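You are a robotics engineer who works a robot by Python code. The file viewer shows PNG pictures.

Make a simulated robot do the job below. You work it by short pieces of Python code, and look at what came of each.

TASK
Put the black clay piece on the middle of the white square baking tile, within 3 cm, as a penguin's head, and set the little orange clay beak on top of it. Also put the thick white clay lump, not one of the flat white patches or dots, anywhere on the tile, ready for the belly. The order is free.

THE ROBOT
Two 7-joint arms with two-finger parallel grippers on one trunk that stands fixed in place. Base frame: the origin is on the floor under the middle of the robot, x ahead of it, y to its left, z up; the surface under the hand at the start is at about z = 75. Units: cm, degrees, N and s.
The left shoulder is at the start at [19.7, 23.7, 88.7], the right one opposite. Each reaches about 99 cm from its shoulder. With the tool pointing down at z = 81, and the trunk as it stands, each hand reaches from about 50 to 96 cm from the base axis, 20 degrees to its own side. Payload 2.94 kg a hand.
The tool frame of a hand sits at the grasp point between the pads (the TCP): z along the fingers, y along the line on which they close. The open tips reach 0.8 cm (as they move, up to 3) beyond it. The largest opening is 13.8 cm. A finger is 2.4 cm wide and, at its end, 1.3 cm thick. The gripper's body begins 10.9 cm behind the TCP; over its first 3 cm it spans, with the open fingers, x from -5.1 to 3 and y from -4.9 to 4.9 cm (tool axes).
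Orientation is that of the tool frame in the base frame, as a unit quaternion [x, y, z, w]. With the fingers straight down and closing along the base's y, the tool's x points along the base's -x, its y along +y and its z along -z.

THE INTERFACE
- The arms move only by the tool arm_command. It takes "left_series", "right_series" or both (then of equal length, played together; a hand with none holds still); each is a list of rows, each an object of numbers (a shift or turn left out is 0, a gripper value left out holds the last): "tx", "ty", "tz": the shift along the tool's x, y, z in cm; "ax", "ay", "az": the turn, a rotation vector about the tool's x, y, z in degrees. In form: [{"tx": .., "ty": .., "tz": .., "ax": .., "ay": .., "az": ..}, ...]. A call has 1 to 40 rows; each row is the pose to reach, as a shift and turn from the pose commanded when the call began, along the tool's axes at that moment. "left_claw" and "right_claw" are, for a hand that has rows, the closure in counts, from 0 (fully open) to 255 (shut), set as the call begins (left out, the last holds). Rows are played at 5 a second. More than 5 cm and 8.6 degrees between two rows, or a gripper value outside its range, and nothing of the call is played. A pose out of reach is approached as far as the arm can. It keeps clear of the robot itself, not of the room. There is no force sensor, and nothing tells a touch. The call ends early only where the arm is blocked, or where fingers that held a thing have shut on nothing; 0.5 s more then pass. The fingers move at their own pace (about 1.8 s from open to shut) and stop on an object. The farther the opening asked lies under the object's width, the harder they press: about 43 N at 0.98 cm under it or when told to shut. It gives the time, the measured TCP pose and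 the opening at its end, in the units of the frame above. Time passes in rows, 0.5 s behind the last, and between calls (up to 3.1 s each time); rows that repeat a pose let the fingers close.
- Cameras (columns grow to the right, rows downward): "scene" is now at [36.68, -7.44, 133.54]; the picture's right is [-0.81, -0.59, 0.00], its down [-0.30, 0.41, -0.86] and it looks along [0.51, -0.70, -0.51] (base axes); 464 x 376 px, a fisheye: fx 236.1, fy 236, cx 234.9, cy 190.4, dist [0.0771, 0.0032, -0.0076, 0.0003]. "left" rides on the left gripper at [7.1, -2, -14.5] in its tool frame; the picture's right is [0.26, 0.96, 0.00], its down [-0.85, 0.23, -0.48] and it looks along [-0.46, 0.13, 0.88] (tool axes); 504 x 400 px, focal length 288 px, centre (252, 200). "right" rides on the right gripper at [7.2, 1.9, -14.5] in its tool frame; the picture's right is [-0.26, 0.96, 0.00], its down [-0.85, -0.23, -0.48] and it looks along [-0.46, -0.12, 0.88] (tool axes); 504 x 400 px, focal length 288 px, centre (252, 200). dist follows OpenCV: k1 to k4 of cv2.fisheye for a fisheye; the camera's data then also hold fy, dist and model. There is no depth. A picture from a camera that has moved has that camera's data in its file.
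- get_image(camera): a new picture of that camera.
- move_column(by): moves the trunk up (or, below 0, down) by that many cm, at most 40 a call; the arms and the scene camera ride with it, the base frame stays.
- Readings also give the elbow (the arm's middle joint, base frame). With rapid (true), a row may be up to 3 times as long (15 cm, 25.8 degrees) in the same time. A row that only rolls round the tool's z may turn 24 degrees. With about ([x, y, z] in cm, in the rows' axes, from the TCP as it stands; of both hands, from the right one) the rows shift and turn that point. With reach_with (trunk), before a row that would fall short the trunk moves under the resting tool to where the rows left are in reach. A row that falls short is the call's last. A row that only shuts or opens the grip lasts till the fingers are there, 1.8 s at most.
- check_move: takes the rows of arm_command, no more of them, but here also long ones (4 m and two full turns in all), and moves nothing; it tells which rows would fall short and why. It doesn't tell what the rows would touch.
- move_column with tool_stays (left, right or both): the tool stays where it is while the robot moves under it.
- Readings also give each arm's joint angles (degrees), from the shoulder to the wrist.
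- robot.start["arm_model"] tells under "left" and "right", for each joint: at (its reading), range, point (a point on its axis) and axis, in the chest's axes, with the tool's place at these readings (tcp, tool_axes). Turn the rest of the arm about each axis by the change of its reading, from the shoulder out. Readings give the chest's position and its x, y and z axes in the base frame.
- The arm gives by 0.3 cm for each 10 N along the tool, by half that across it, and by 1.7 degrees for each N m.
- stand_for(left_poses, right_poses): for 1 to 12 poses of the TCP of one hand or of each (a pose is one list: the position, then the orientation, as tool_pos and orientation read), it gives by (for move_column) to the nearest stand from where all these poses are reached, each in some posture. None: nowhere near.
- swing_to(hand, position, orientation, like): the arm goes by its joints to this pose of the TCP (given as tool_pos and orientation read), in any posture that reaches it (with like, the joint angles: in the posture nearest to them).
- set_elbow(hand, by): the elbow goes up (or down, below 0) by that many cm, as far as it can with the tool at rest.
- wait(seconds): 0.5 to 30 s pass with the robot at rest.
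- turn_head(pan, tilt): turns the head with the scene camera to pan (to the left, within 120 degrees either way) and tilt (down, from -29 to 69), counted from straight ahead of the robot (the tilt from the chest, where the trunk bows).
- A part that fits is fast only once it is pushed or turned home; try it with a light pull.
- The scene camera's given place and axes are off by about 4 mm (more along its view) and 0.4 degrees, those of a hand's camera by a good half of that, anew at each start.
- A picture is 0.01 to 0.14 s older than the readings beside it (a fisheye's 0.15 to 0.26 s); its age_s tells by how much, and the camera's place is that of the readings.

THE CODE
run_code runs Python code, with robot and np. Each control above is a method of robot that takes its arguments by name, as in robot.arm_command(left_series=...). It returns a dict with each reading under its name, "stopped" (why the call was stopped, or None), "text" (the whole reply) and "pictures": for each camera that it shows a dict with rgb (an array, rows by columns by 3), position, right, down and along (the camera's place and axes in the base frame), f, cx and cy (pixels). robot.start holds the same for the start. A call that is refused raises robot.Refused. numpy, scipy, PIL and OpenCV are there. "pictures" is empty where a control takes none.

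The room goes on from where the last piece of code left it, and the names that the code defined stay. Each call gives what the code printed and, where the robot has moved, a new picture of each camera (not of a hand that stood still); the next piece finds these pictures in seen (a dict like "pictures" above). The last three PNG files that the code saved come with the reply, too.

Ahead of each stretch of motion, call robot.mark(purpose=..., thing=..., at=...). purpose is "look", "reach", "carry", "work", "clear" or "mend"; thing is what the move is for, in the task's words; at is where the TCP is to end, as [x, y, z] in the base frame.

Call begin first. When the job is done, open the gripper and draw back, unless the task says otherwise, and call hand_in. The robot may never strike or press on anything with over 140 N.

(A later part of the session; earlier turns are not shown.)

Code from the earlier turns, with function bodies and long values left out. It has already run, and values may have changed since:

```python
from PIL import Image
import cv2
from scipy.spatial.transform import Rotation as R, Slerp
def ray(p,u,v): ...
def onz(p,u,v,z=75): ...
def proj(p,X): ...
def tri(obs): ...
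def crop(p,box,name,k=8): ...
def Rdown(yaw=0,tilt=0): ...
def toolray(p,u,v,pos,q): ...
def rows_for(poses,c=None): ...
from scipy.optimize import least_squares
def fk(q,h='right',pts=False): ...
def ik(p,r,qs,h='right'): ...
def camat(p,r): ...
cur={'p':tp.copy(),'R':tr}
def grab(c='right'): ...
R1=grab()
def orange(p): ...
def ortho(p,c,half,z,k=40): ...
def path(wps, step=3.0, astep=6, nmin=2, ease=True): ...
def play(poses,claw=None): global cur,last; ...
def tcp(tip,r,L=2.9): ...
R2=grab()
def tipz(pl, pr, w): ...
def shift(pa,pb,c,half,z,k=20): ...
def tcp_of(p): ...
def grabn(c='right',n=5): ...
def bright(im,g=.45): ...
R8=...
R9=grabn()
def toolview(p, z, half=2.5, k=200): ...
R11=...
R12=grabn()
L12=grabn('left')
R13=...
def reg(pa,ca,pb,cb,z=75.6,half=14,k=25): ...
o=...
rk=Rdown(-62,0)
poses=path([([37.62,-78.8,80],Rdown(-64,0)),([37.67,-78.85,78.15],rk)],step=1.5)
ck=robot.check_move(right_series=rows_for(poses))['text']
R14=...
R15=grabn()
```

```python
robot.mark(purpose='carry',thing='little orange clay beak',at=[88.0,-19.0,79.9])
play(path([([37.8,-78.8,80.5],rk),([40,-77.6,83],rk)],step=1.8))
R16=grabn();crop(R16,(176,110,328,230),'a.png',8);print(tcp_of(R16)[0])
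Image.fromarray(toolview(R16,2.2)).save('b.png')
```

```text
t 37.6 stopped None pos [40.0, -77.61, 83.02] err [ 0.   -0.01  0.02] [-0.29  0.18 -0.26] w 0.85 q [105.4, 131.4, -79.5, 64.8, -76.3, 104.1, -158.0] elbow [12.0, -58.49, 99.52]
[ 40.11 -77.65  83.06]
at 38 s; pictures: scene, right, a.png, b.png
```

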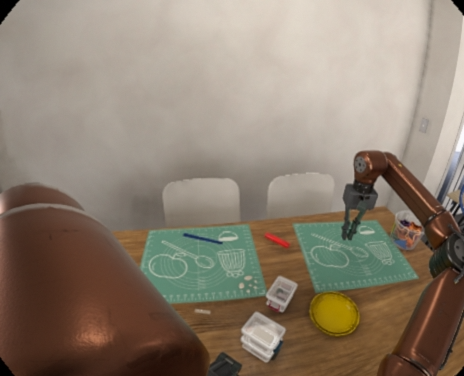

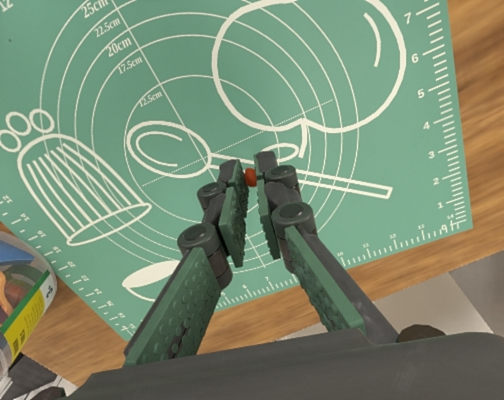

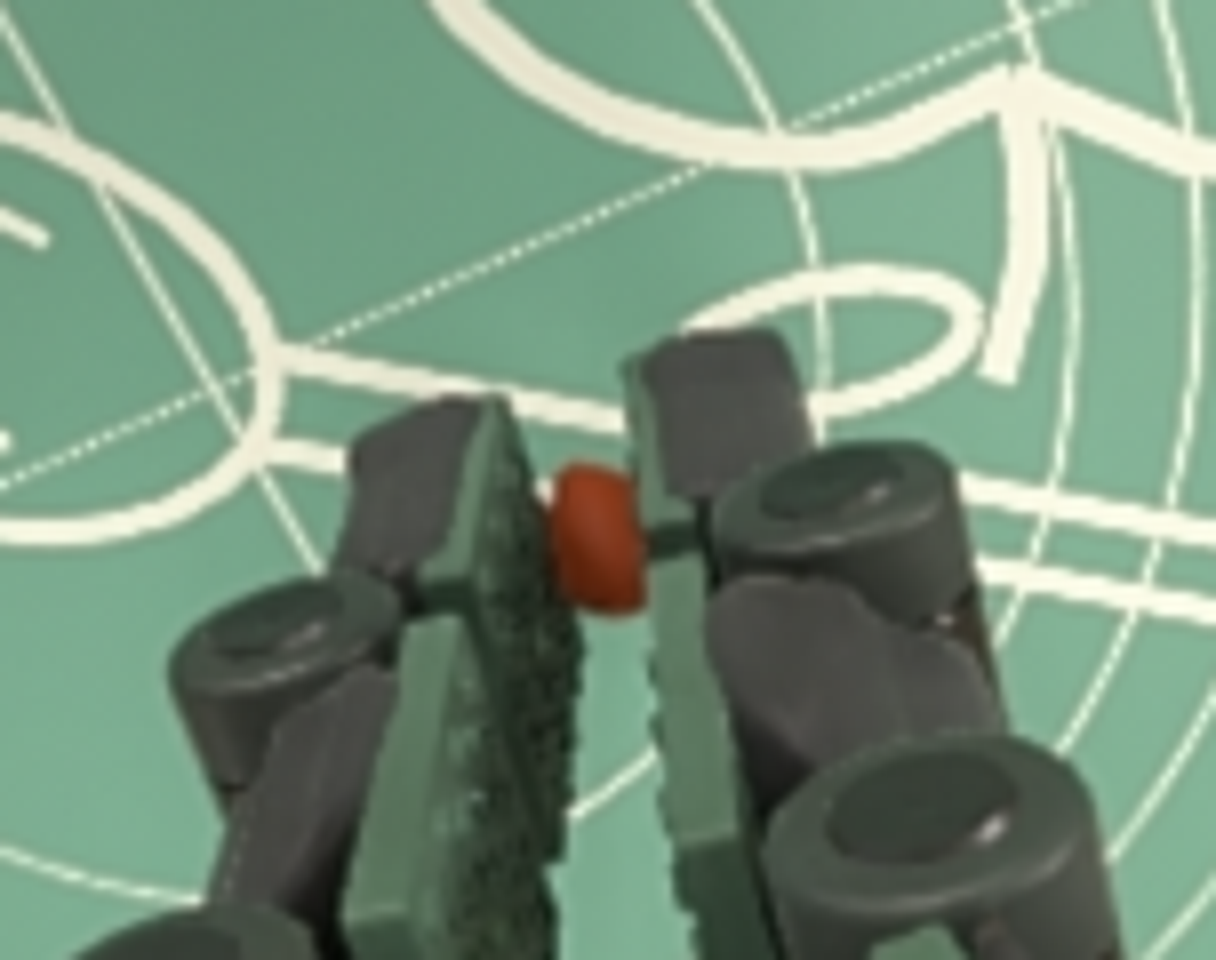

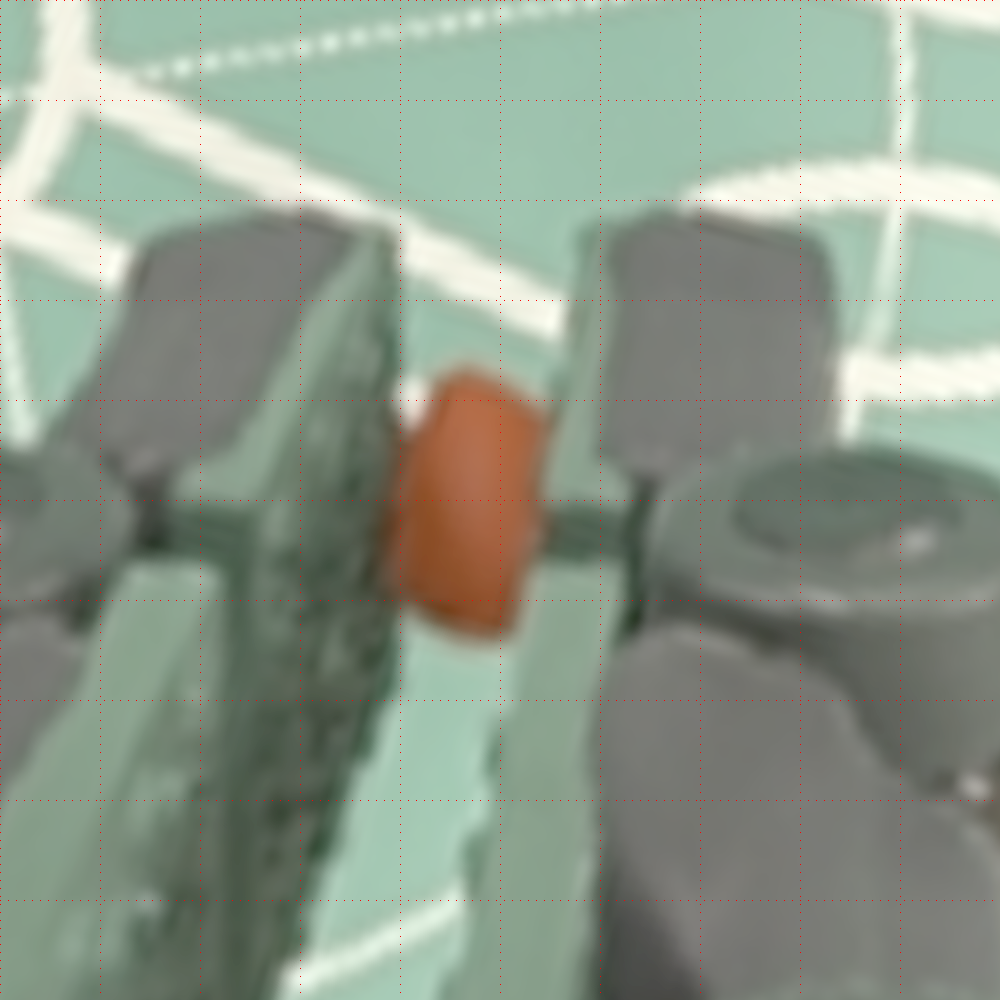

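```python
rh=Rdown(-44,0)
poses=path([([62,-64,84.5],Rdown(-55,0)),([80,-38,83.5],Rdown(-47,0)),([87.0,-21.5,82.0],rh),([87.95,-18.9,81.2],rh)],step=3.3,astep=6)
ck=robot.check_move(right_series=rows_for(poses+[([88.2,-18.9,79.7],rh)]))['text'];print(ck,len(poses))
if ck.startswith('every'):
    play(poses)
    R17=grabn();crop(R17,(176,110,328,230),'a.png',8);print(tcp_of(R17)[0])
    Image.fromarray(np.vstack([np.hstack([bright(ortho(p,(88,-18.8),2.5,77.3,140)) for p in(R12,R17)]),np.hstack([ortho(p,(83.3,-18.3),2.5,76.4,140) for p in(R12,R17)])])).save('b.png')
    L17=grabn('left');crop(L17,(105,295,155,345),'c.png',20)
```

```text
every row is in reach 26
t 43.3 stopped None pos [88.04, -19.18, 81.11] err [ 0.09 -0.28 -0.09] [-0.11  0.04 -0.05] w 0.85 q [124.4, 39.8, -68.5, 23.0, -93.9, 106.3, -124.9] elbow [56.24, -28.81, 97.4]
[ 88.24 -19.03  81.18]
at 43 s; pictures: scene, right, a.png, b.png, c.png
```

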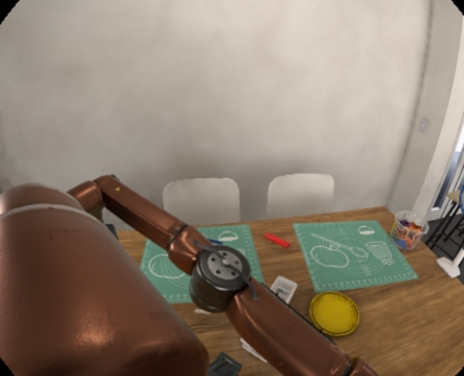

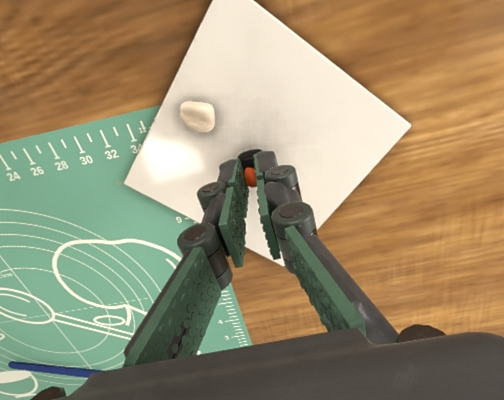

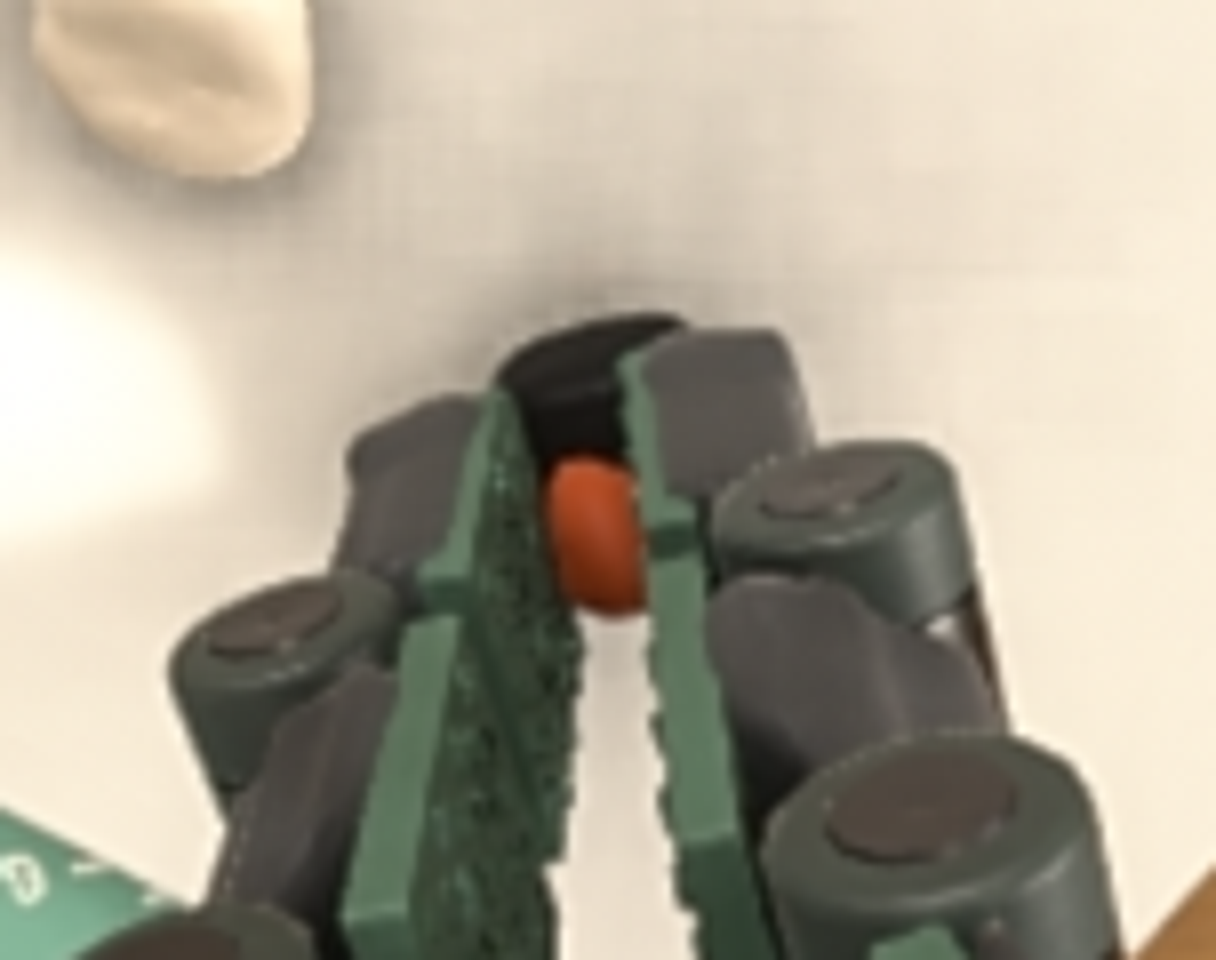

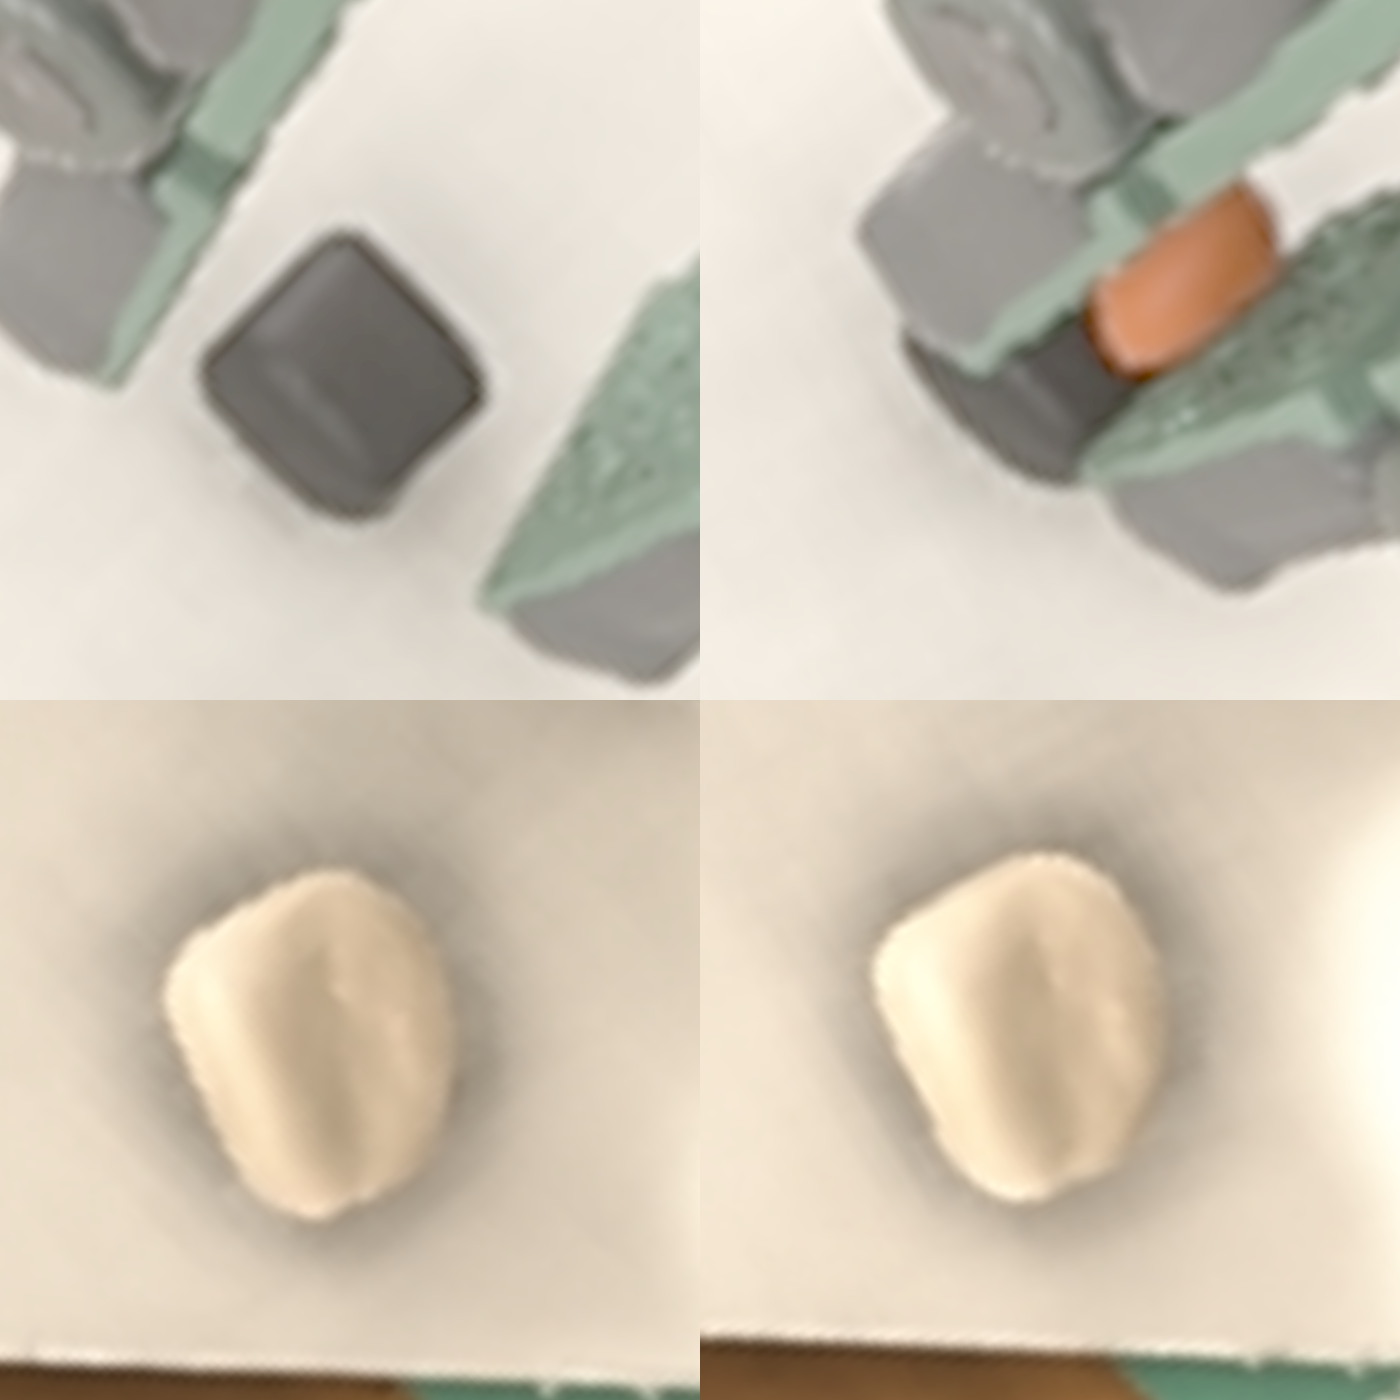

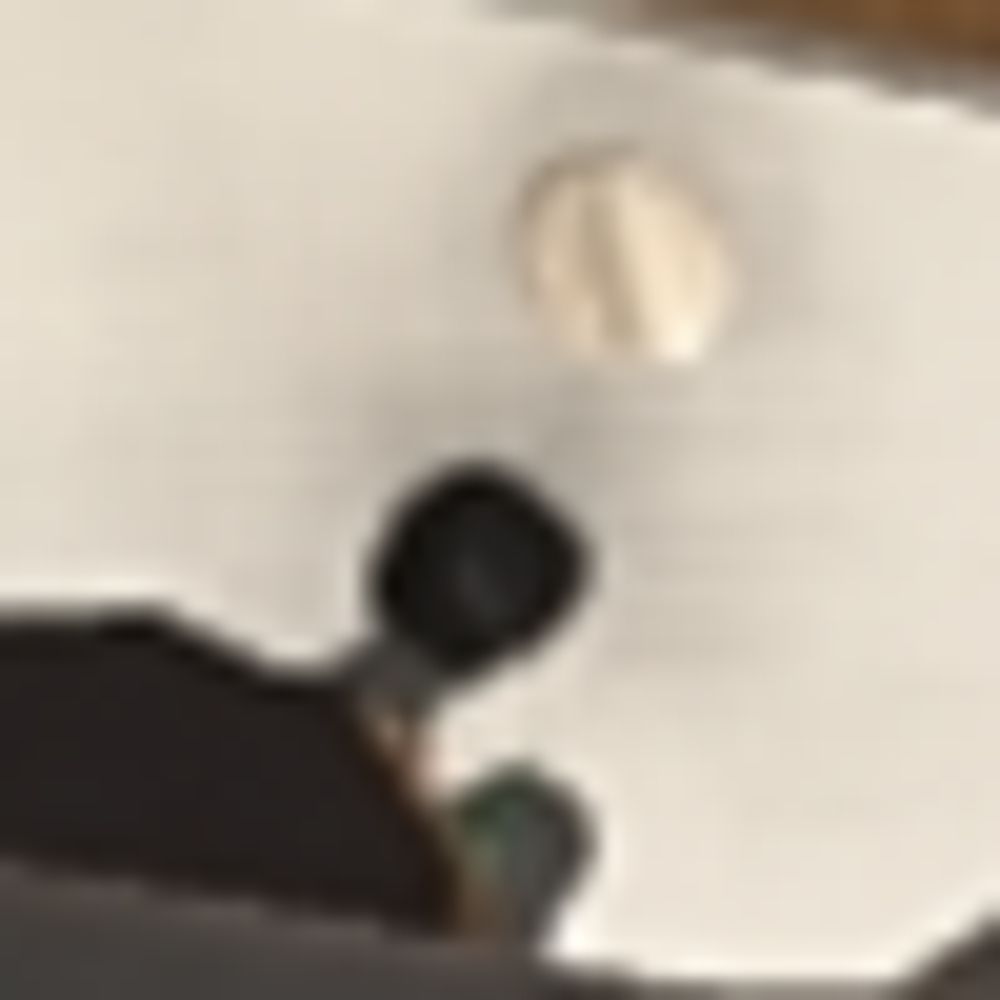

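```python
play([([87.83,-18.79,80.8],rh),([87.8,-18.76,80.35],rh),([87.8,-18.76,80.08],rh),([87.8,-18.76,79.92],rh)])
R18=grabn();crop(R18,(176,110,328,230),'a.png',8);print(tcp_of(R18)[0])
Image.fromarray(np.vstack([np.hstack([bright(ortho(p,(88,-18.8),2.5,77.3,140)) for p in(R12,R18)]),np.hstack([ortho(p,(83.3,-18.3),2.5,76.4,140) for p in(R12,R18)])])).save('b.png')
L18=grabn('left');crop(L18,(105,295,155,345),'c.png',20)
print(reg(R14,(37,-78.5),R18,(83,-33))[:3],reg(R1,(83,-33),R18,(83,-33))[:3])
```

```text
t 44.9 stopped None pos [87.84, -18.57, 79.91] err [ 0.04  0.19 -0.01] [ 0.    0.   -0.05] w 0.85 q [122.8, 40.9, -68.2, 26.9, -93.3, 105.6, -122.4] elbow [56.15, -29.46, 96.85]
[ 87.82 -18.75  79.93]
(np.float64(7.51694696908254e-17), np.float64(-33.12167344975748), 45) (np.float64(1.0043512804390182), np.float64(-0.0012245743628691236), 86)
at 45 s; pictures: scene, right, a.png, b.png, c.png
```

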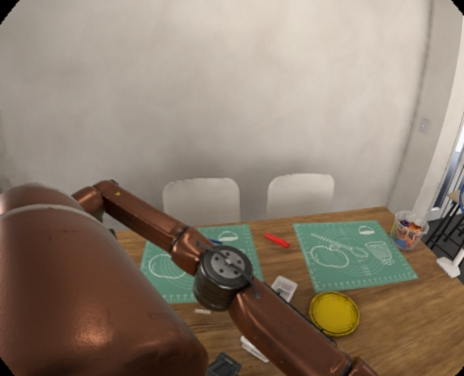

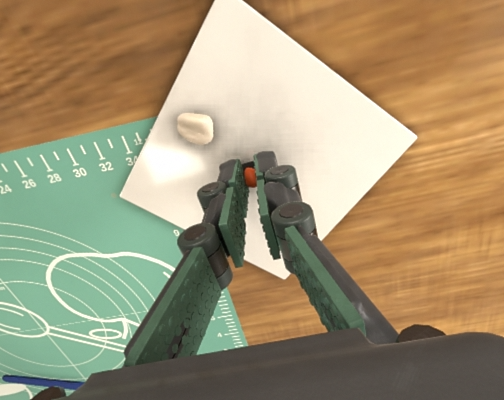

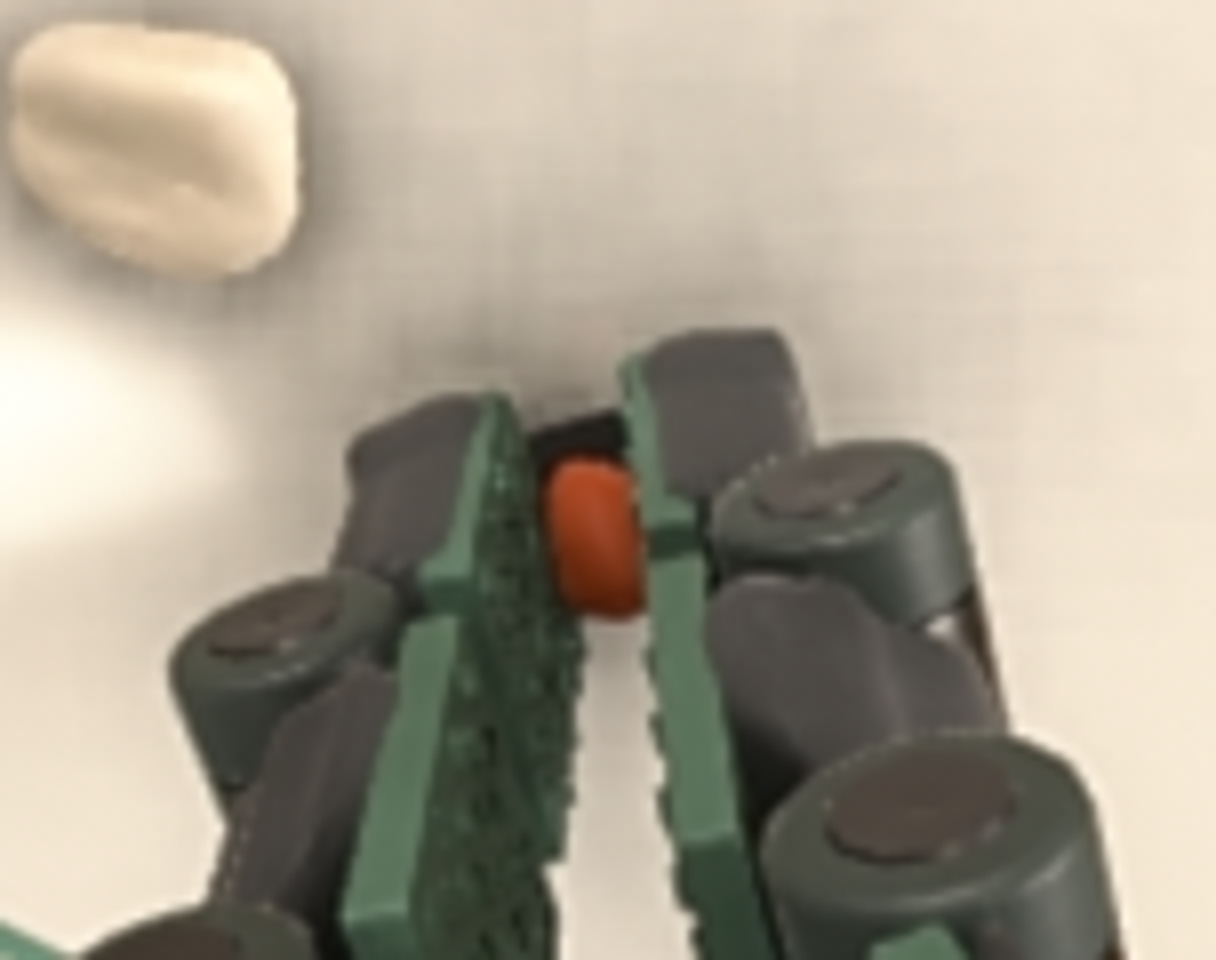

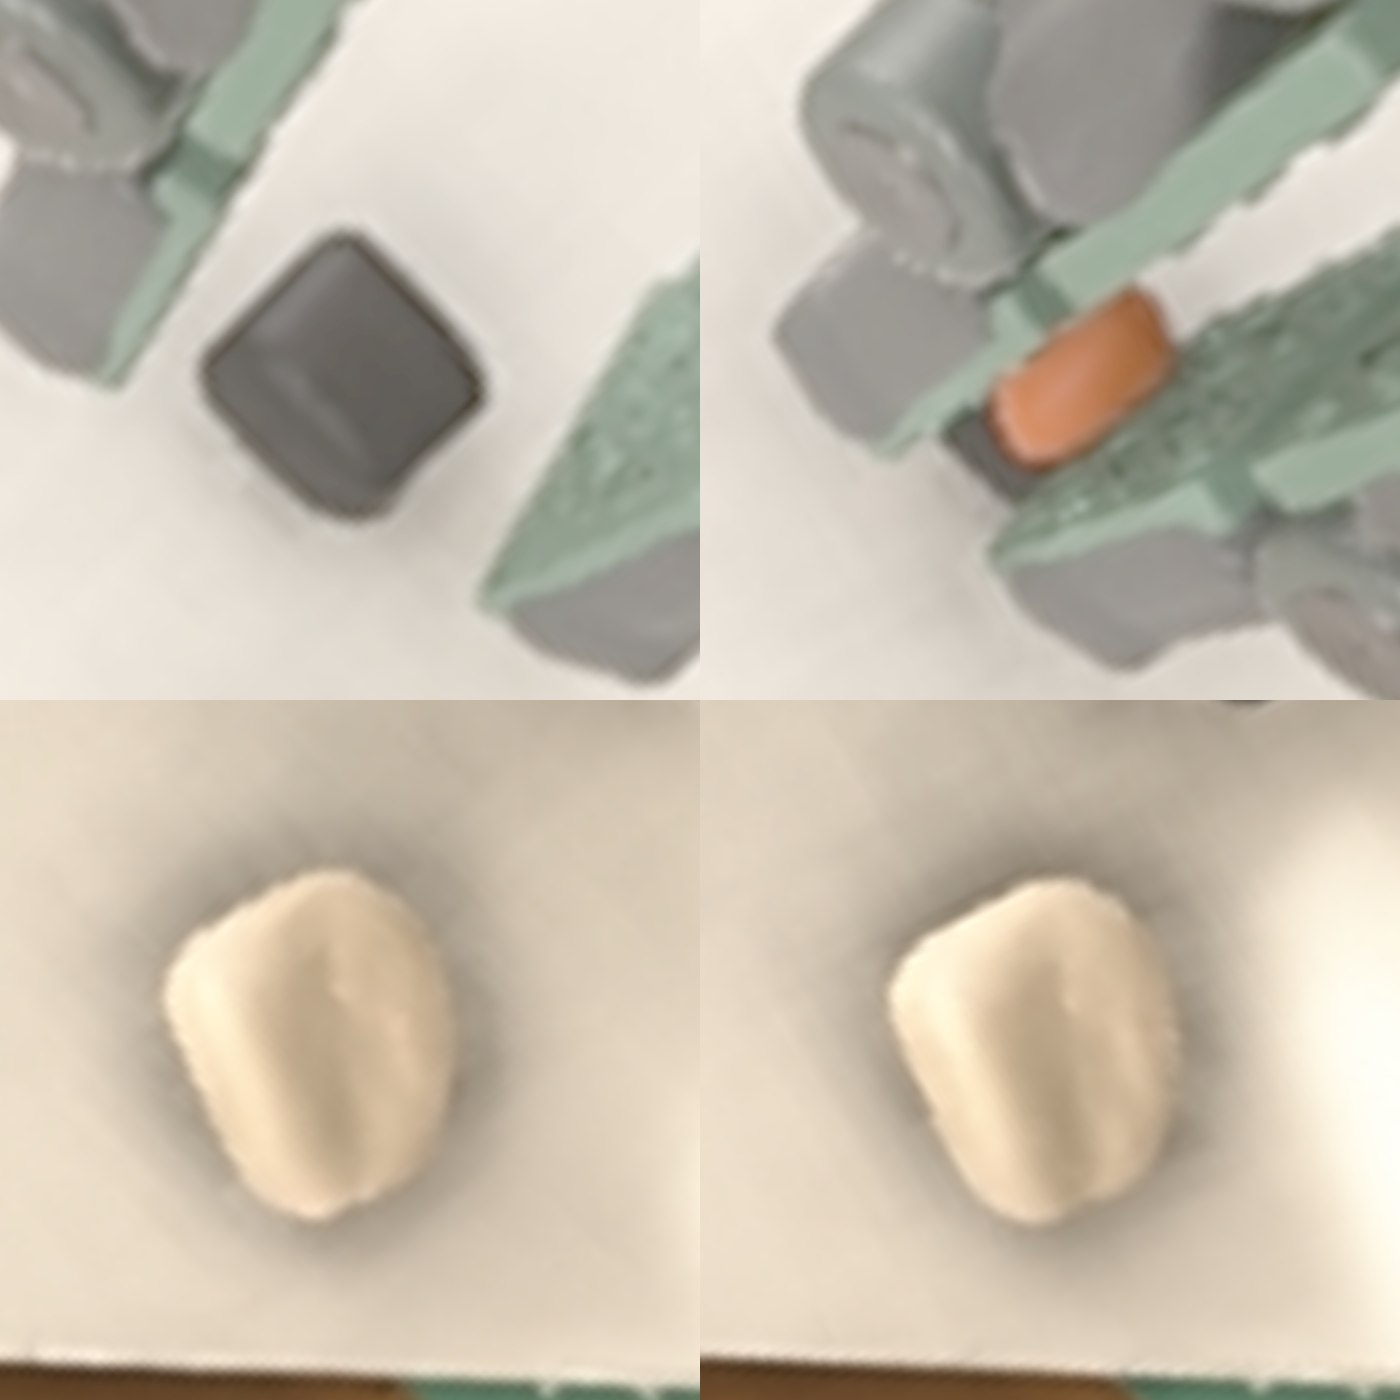

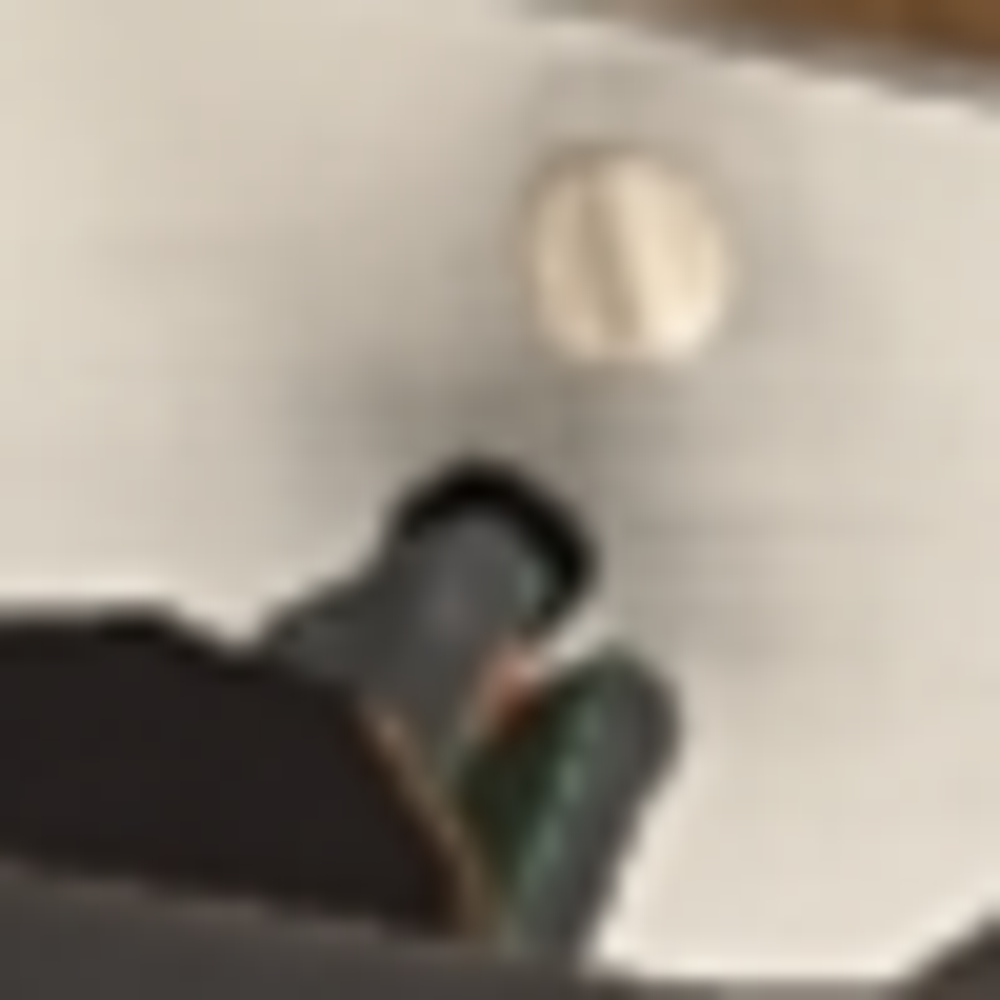

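```python
from scipy import ndimage as ni
def sil(p,c,rad,thr,k=10):
    x0,y0=int(c[0]-rad),int(c[1]-rad)
    g=cv2.resize(p['rgb'][y0:y0+2*rad,x0:x0+2*rad].mean(2).astype('f4'),None,fx=k,fy=k,interpolation=cv2.INTER_CUBIC)
    l,n=ni.label(g<thr);m=l==l[rad*k,rad*k];yy,xx=np.nonzero(m);return np.c_[x0+(xx+.5)/k,y0+(yy+.5)/k]
ang=np.radians(np.arange(0,360,10));D=np.c_[np.cos(ang),np.sin(ang)]
rng=np.random.default_rng(0);U=rng.normal(size=(3000,3));U/=np.linalg.norm(U,axis=1)[:,None]
def projn(p,X):
    d=X-p['position'];a=d@p['along'];return np.c_[252+288.3*(d@p['right'])/a,200+288.3*(d@p['down'])/a]
for thr in(105,125,145):
    sR=(sil(R12,(251.5,167),16,thr)@D.T).max(0);sL=(sil(L12,(129,323.5),8,thr)@D.T).max(0)
    def res(v):
        cx,cy,yaw,W,Ln,H,r_,du,dv=v
        X=R.from_euler('z',yaw,degrees=True).apply(np.sign(U)*(np.array([W,Ln,H])/2-r_)+r_*U)+[cx,cy,75.95+H/2]
        return np.r_[(projn(R12,X)@D.T).max(0)-sR,((projn(L12,X)+[du,dv])@D.T).max(0)-sL]
    o=least_squares(res,[88,-18.9,-44,1.3,1.7,1.3,.25,0,0],loss='soft_l1',f_scale=.3);print(thr,o.x,np.abs(o.fun).mean())
print('tile corner offset in left cam',[np.array([80+a/12,260+b/12])-proj(L12,onz(R12,u,v,75.95)) for a,b,u,v in[(195,338,118,158)]])
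pt,rt=tcp_of(R18);bk=pt+rt.apply([-.05,-.08,2.2])+[.03,.16,0];print('beak',bk,(proj(L18,bk)+o.x[7:]-[105,295])*20)
Image.fromarray(np.hstack([toolview(p,2.2,1.25) for p in(R15,R17,R18)])).save('a.png')
```

```text
105 [ 87.95 -18.92 -47.17   1.48   1.84   1.44   0.45   1.05   0.47] 0.22606519588188373
125 [ 87.79 -18.8  -47.36   1.27   1.94   2.22   0.54   0.12   0.21] 0.732216586678789
145 [ 87.7  -18.79 -52.08   1.47   2.08   2.3    0.64   0.19   0.29] 0.6397533033820483
tile corner offset in left cam [array([1.61, 0.9 ])]
beak [ 87.82 -18.69  77.73] [438.18 660.6 ]
at 45 s; pictures: a.png
```

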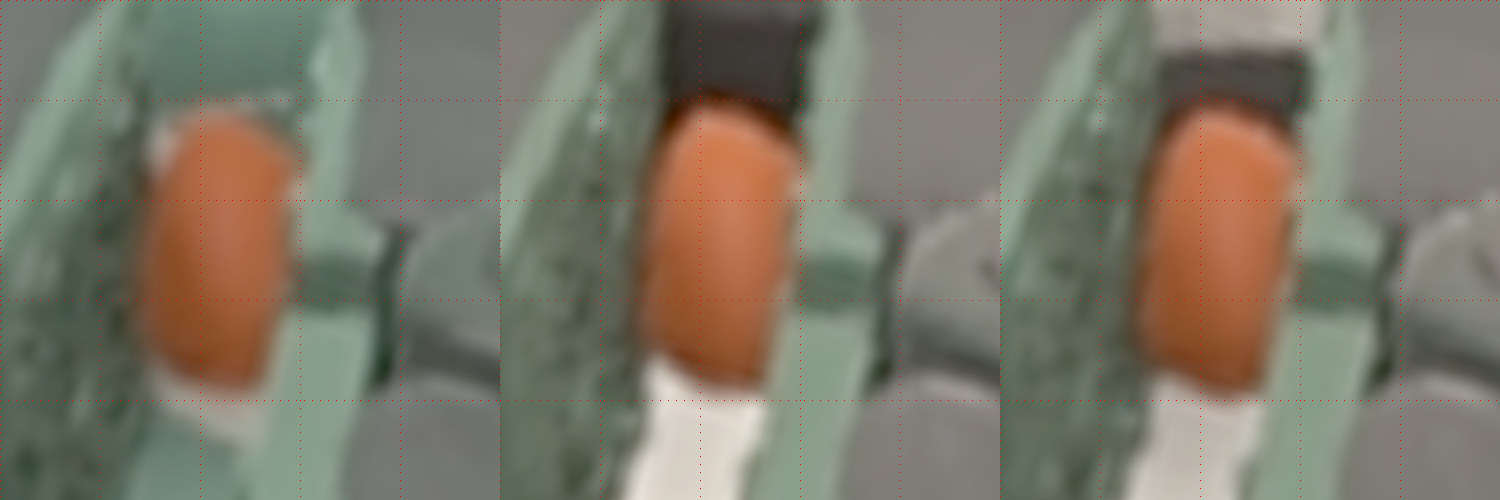

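```python
play([([87.86,-18.86,80.12],rh),([87.93,-18.96,80.1],rh),([87.93,-18.96,79.87],rh)])
R19=grabn();crop(R19,(176,110,328,230),'a.png',8);print(tcp_of(R19)[0])
def frameshift(pa,pb):
    a=ortho(pa,(83.3,-18.3),2.2,76.4,100)[...,2].astype('f4')-ortho(pa,(83.3,-18.3),2.2,76.4,100)[...,0];b=ortho(pb,(83.3,-18.3),1.7,76.4,100)[...,2].astype('f4')-ortho(pb,(83.3,-18.3),1.7,76.4,100)[...,0]
    _,mx,_,loc=cv2.minMaxLoc(cv2.matchTemplate(a,b,cv2.TM_CCOEFF_NORMED));return np.array([-(loc[1]-50)/100,-(loc[0]-50)/100,0])
for p in(R18,R19):
    pt,rt=tcp_of(p);print('beak-head',pt+rt.apply([-.05,-.08,2.2])+frameshift(R12,p)-[87.95,-18.92,77.39])
Image.fromarray(np.hstack([toolview(p,2.2,1.5,160) for p in(R17,R18,R19)])).save('b.png')
L19=grabn('left');crop(L19,(105,295,155,345),'c.png',20)
```

```text
t 46.0 stopped None pos [88.03, -18.85, 79.84] err [ 0.1   0.11 -0.03] [ 0.    0.   -0.05] w 0.84 q [122.9, 40.6, -68.3, 25.7, -93.5, 105.4, -123.3] elbow [56.13, -29.3, 96.46]
[ 88.2  -18.83  79.88]
beak-head [-0.11  0.26  0.34]
beak-head [0.08 0.06 0.29]
at 46 s; pictures: scene, a.png, b.png, c.png
```

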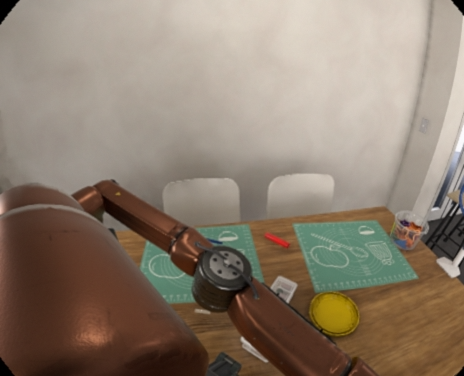

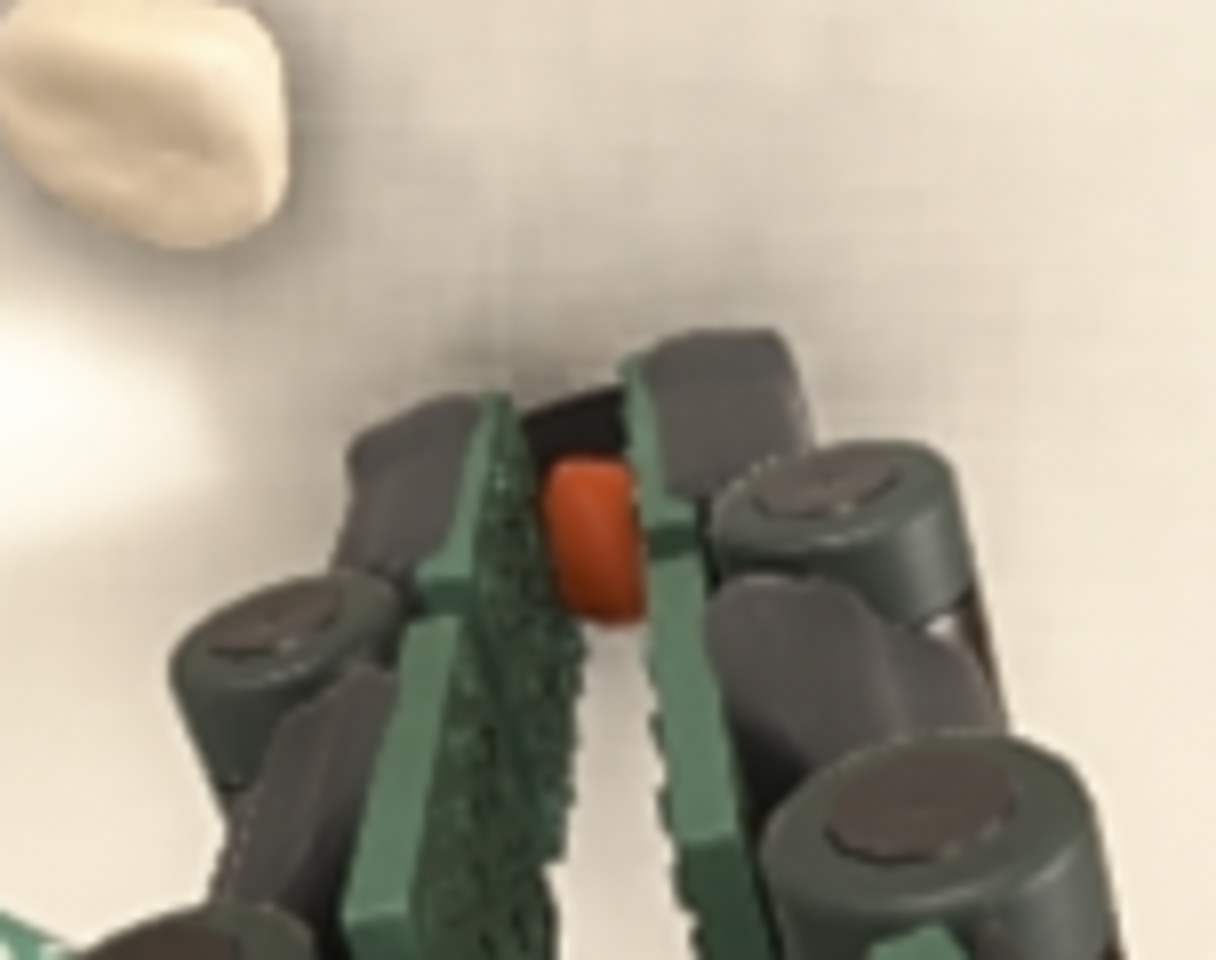

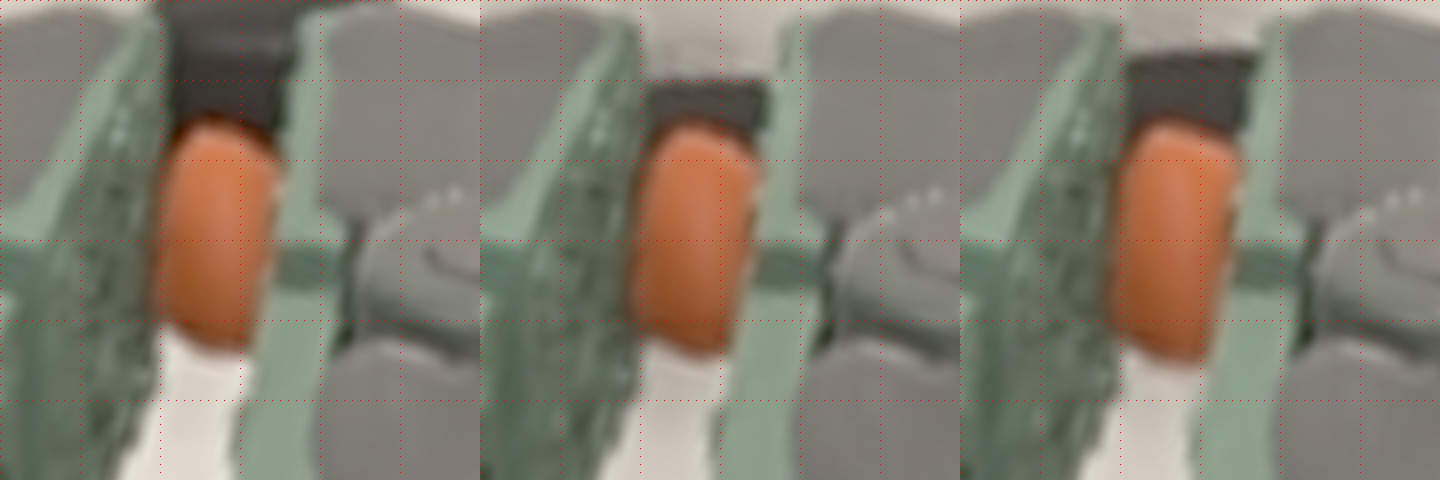

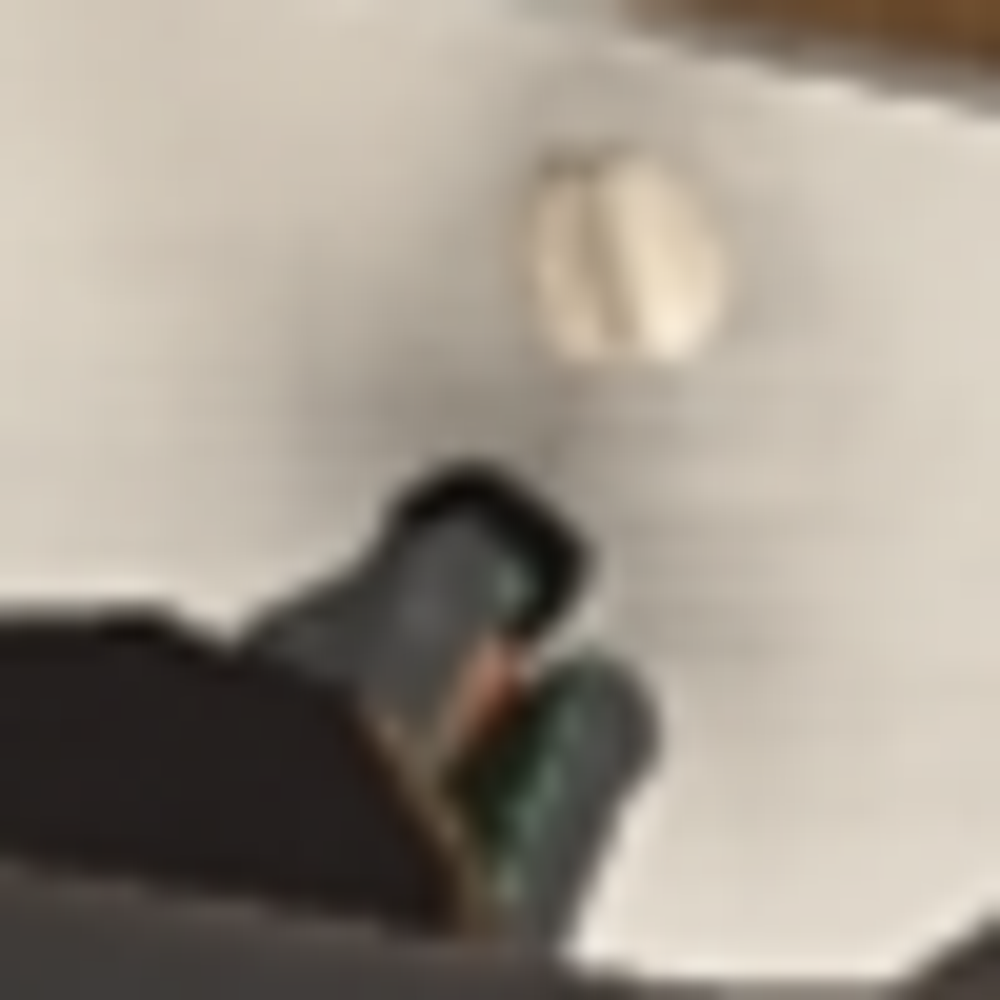

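```python
robot.mark(purpose='clear',thing='little orange clay beak',at=[80,-24,90])
play([(cur['p'],rh)],claw=227)
R20=grabn();crop(R20,(176,110,328,230),'a.png',8);print(tcp_of(R20)[0])
Image.fromarray(np.hstack([toolview(p,2.2,1.5,200) for p in(R19,R20)])).save('b.png')
L20=grabn('left');crop(L20,(105,295,155,345),'c.png',20)
```

```text
t 47.0 stopped None pos [88.05, -18.97, 79.68] err [ 0.12 -0.01 -0.19] [ 0.    0.   -0.05] w 1.55 q [122.9, 40.4, -68.3, 25.4, -93.5, 105.4, -123.5] elbow [55.87, -29.4, 96.67]
[ 88.14 -18.81  79.79]
at 47 s; pictures: scene, right, a.png, b.png, c.png
```

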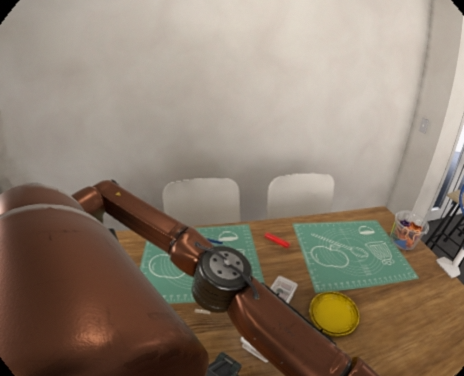

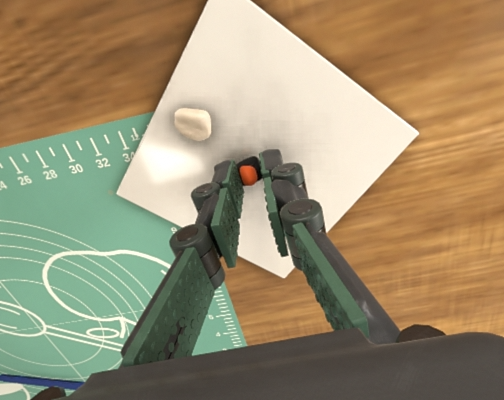

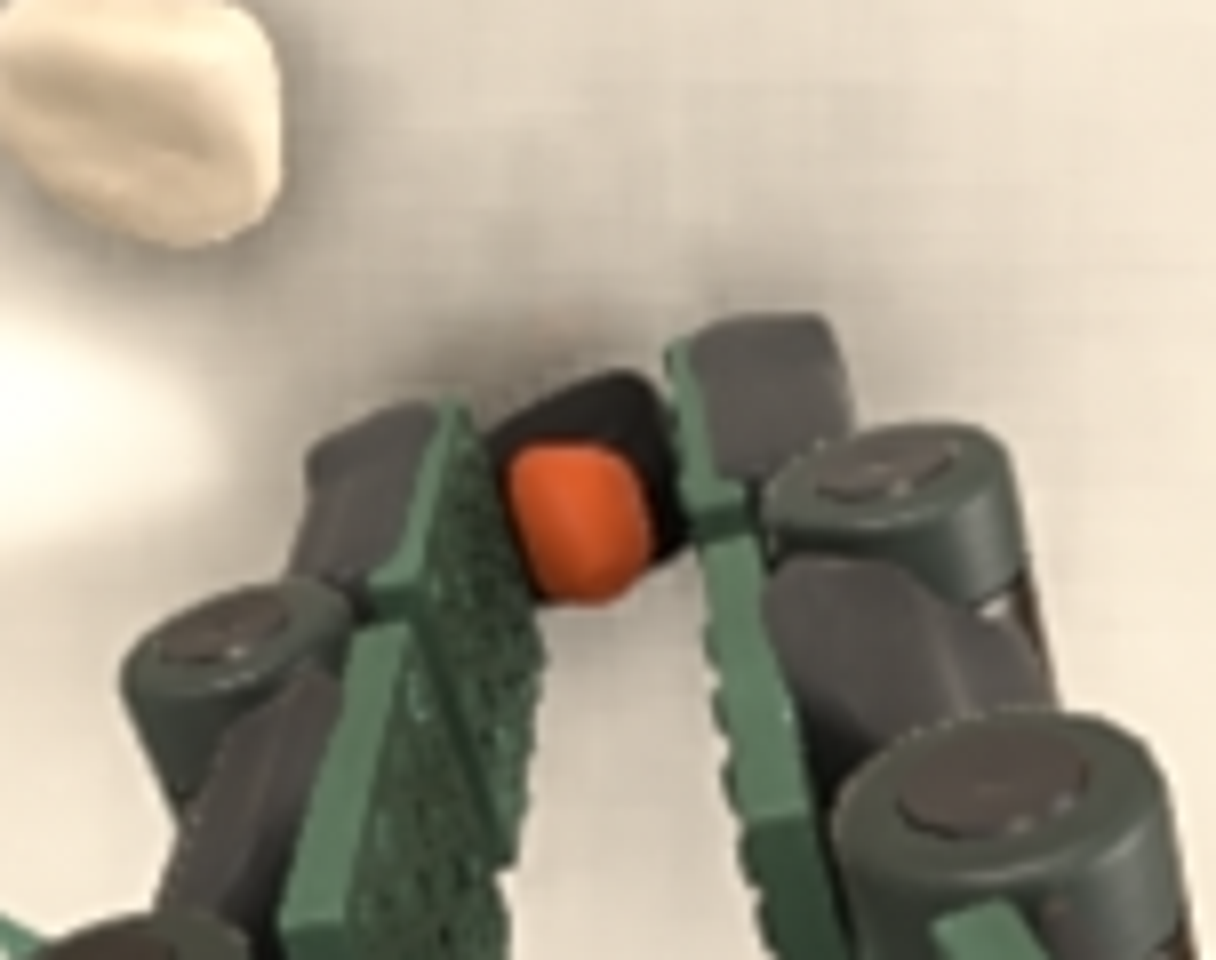

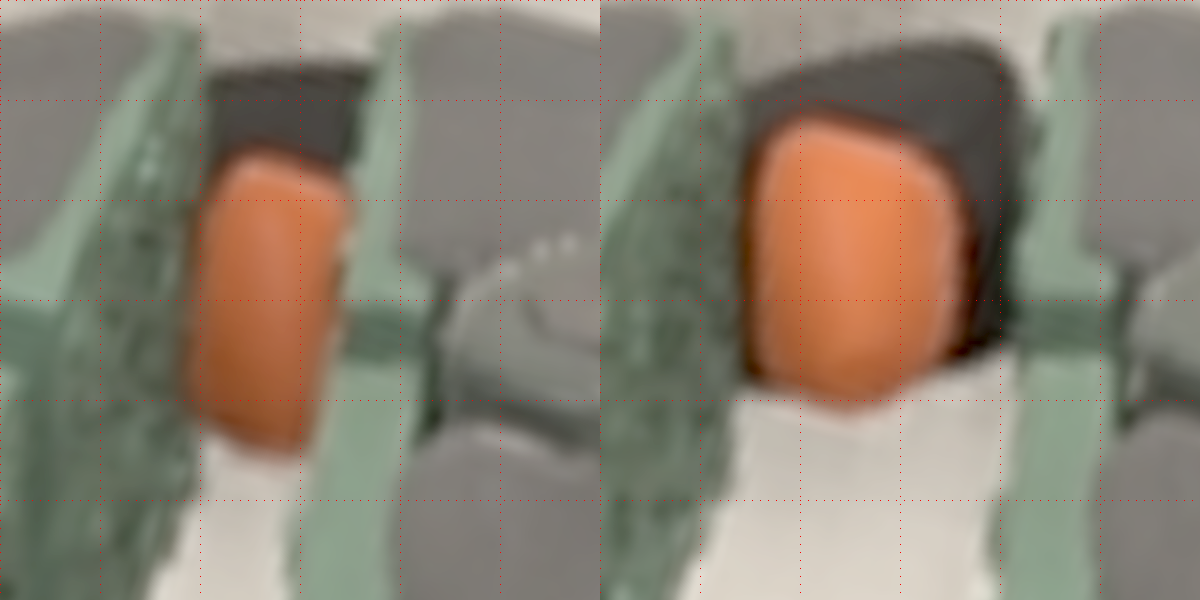

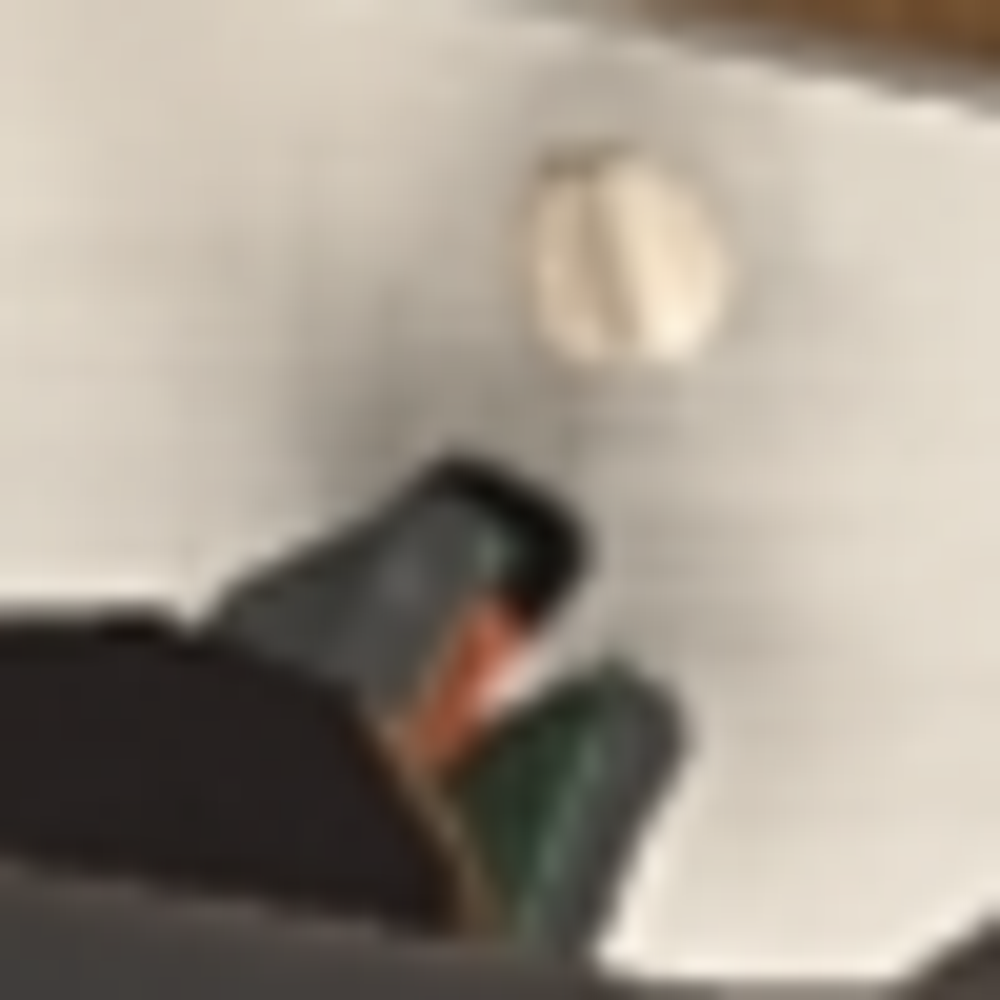

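```python
play([([87.88,-19.01,80.15],rh),([87.85,-19.04,80.6],rh),([87.83,-19.05,81.3],rh),([87.75,-19.05,82.2],rh),([87.5,-19.1,83.2],rh)])
R21=grabn();crop(R21,(176,80,328,200),'a.png',8);print(tcp_of(R21)[0])
L21=grabn('left');crop(L21,(105,295,155,345),'c.png',20)
```

```text
t 48.6 stopped None pos [87.56, -19.02, 83.24] err [0.06 0.08 0.04] [ 0.    0.   -0.05] w 1.55 q [126.2, 39.8, -68.7, 22.3, -93.8, 107.9, -125.2] elbow [55.63, -28.58, 98.52]
[ 87.69 -18.89  83.26]
at 49 s; pictures: scene, right, a.png, c.png
```

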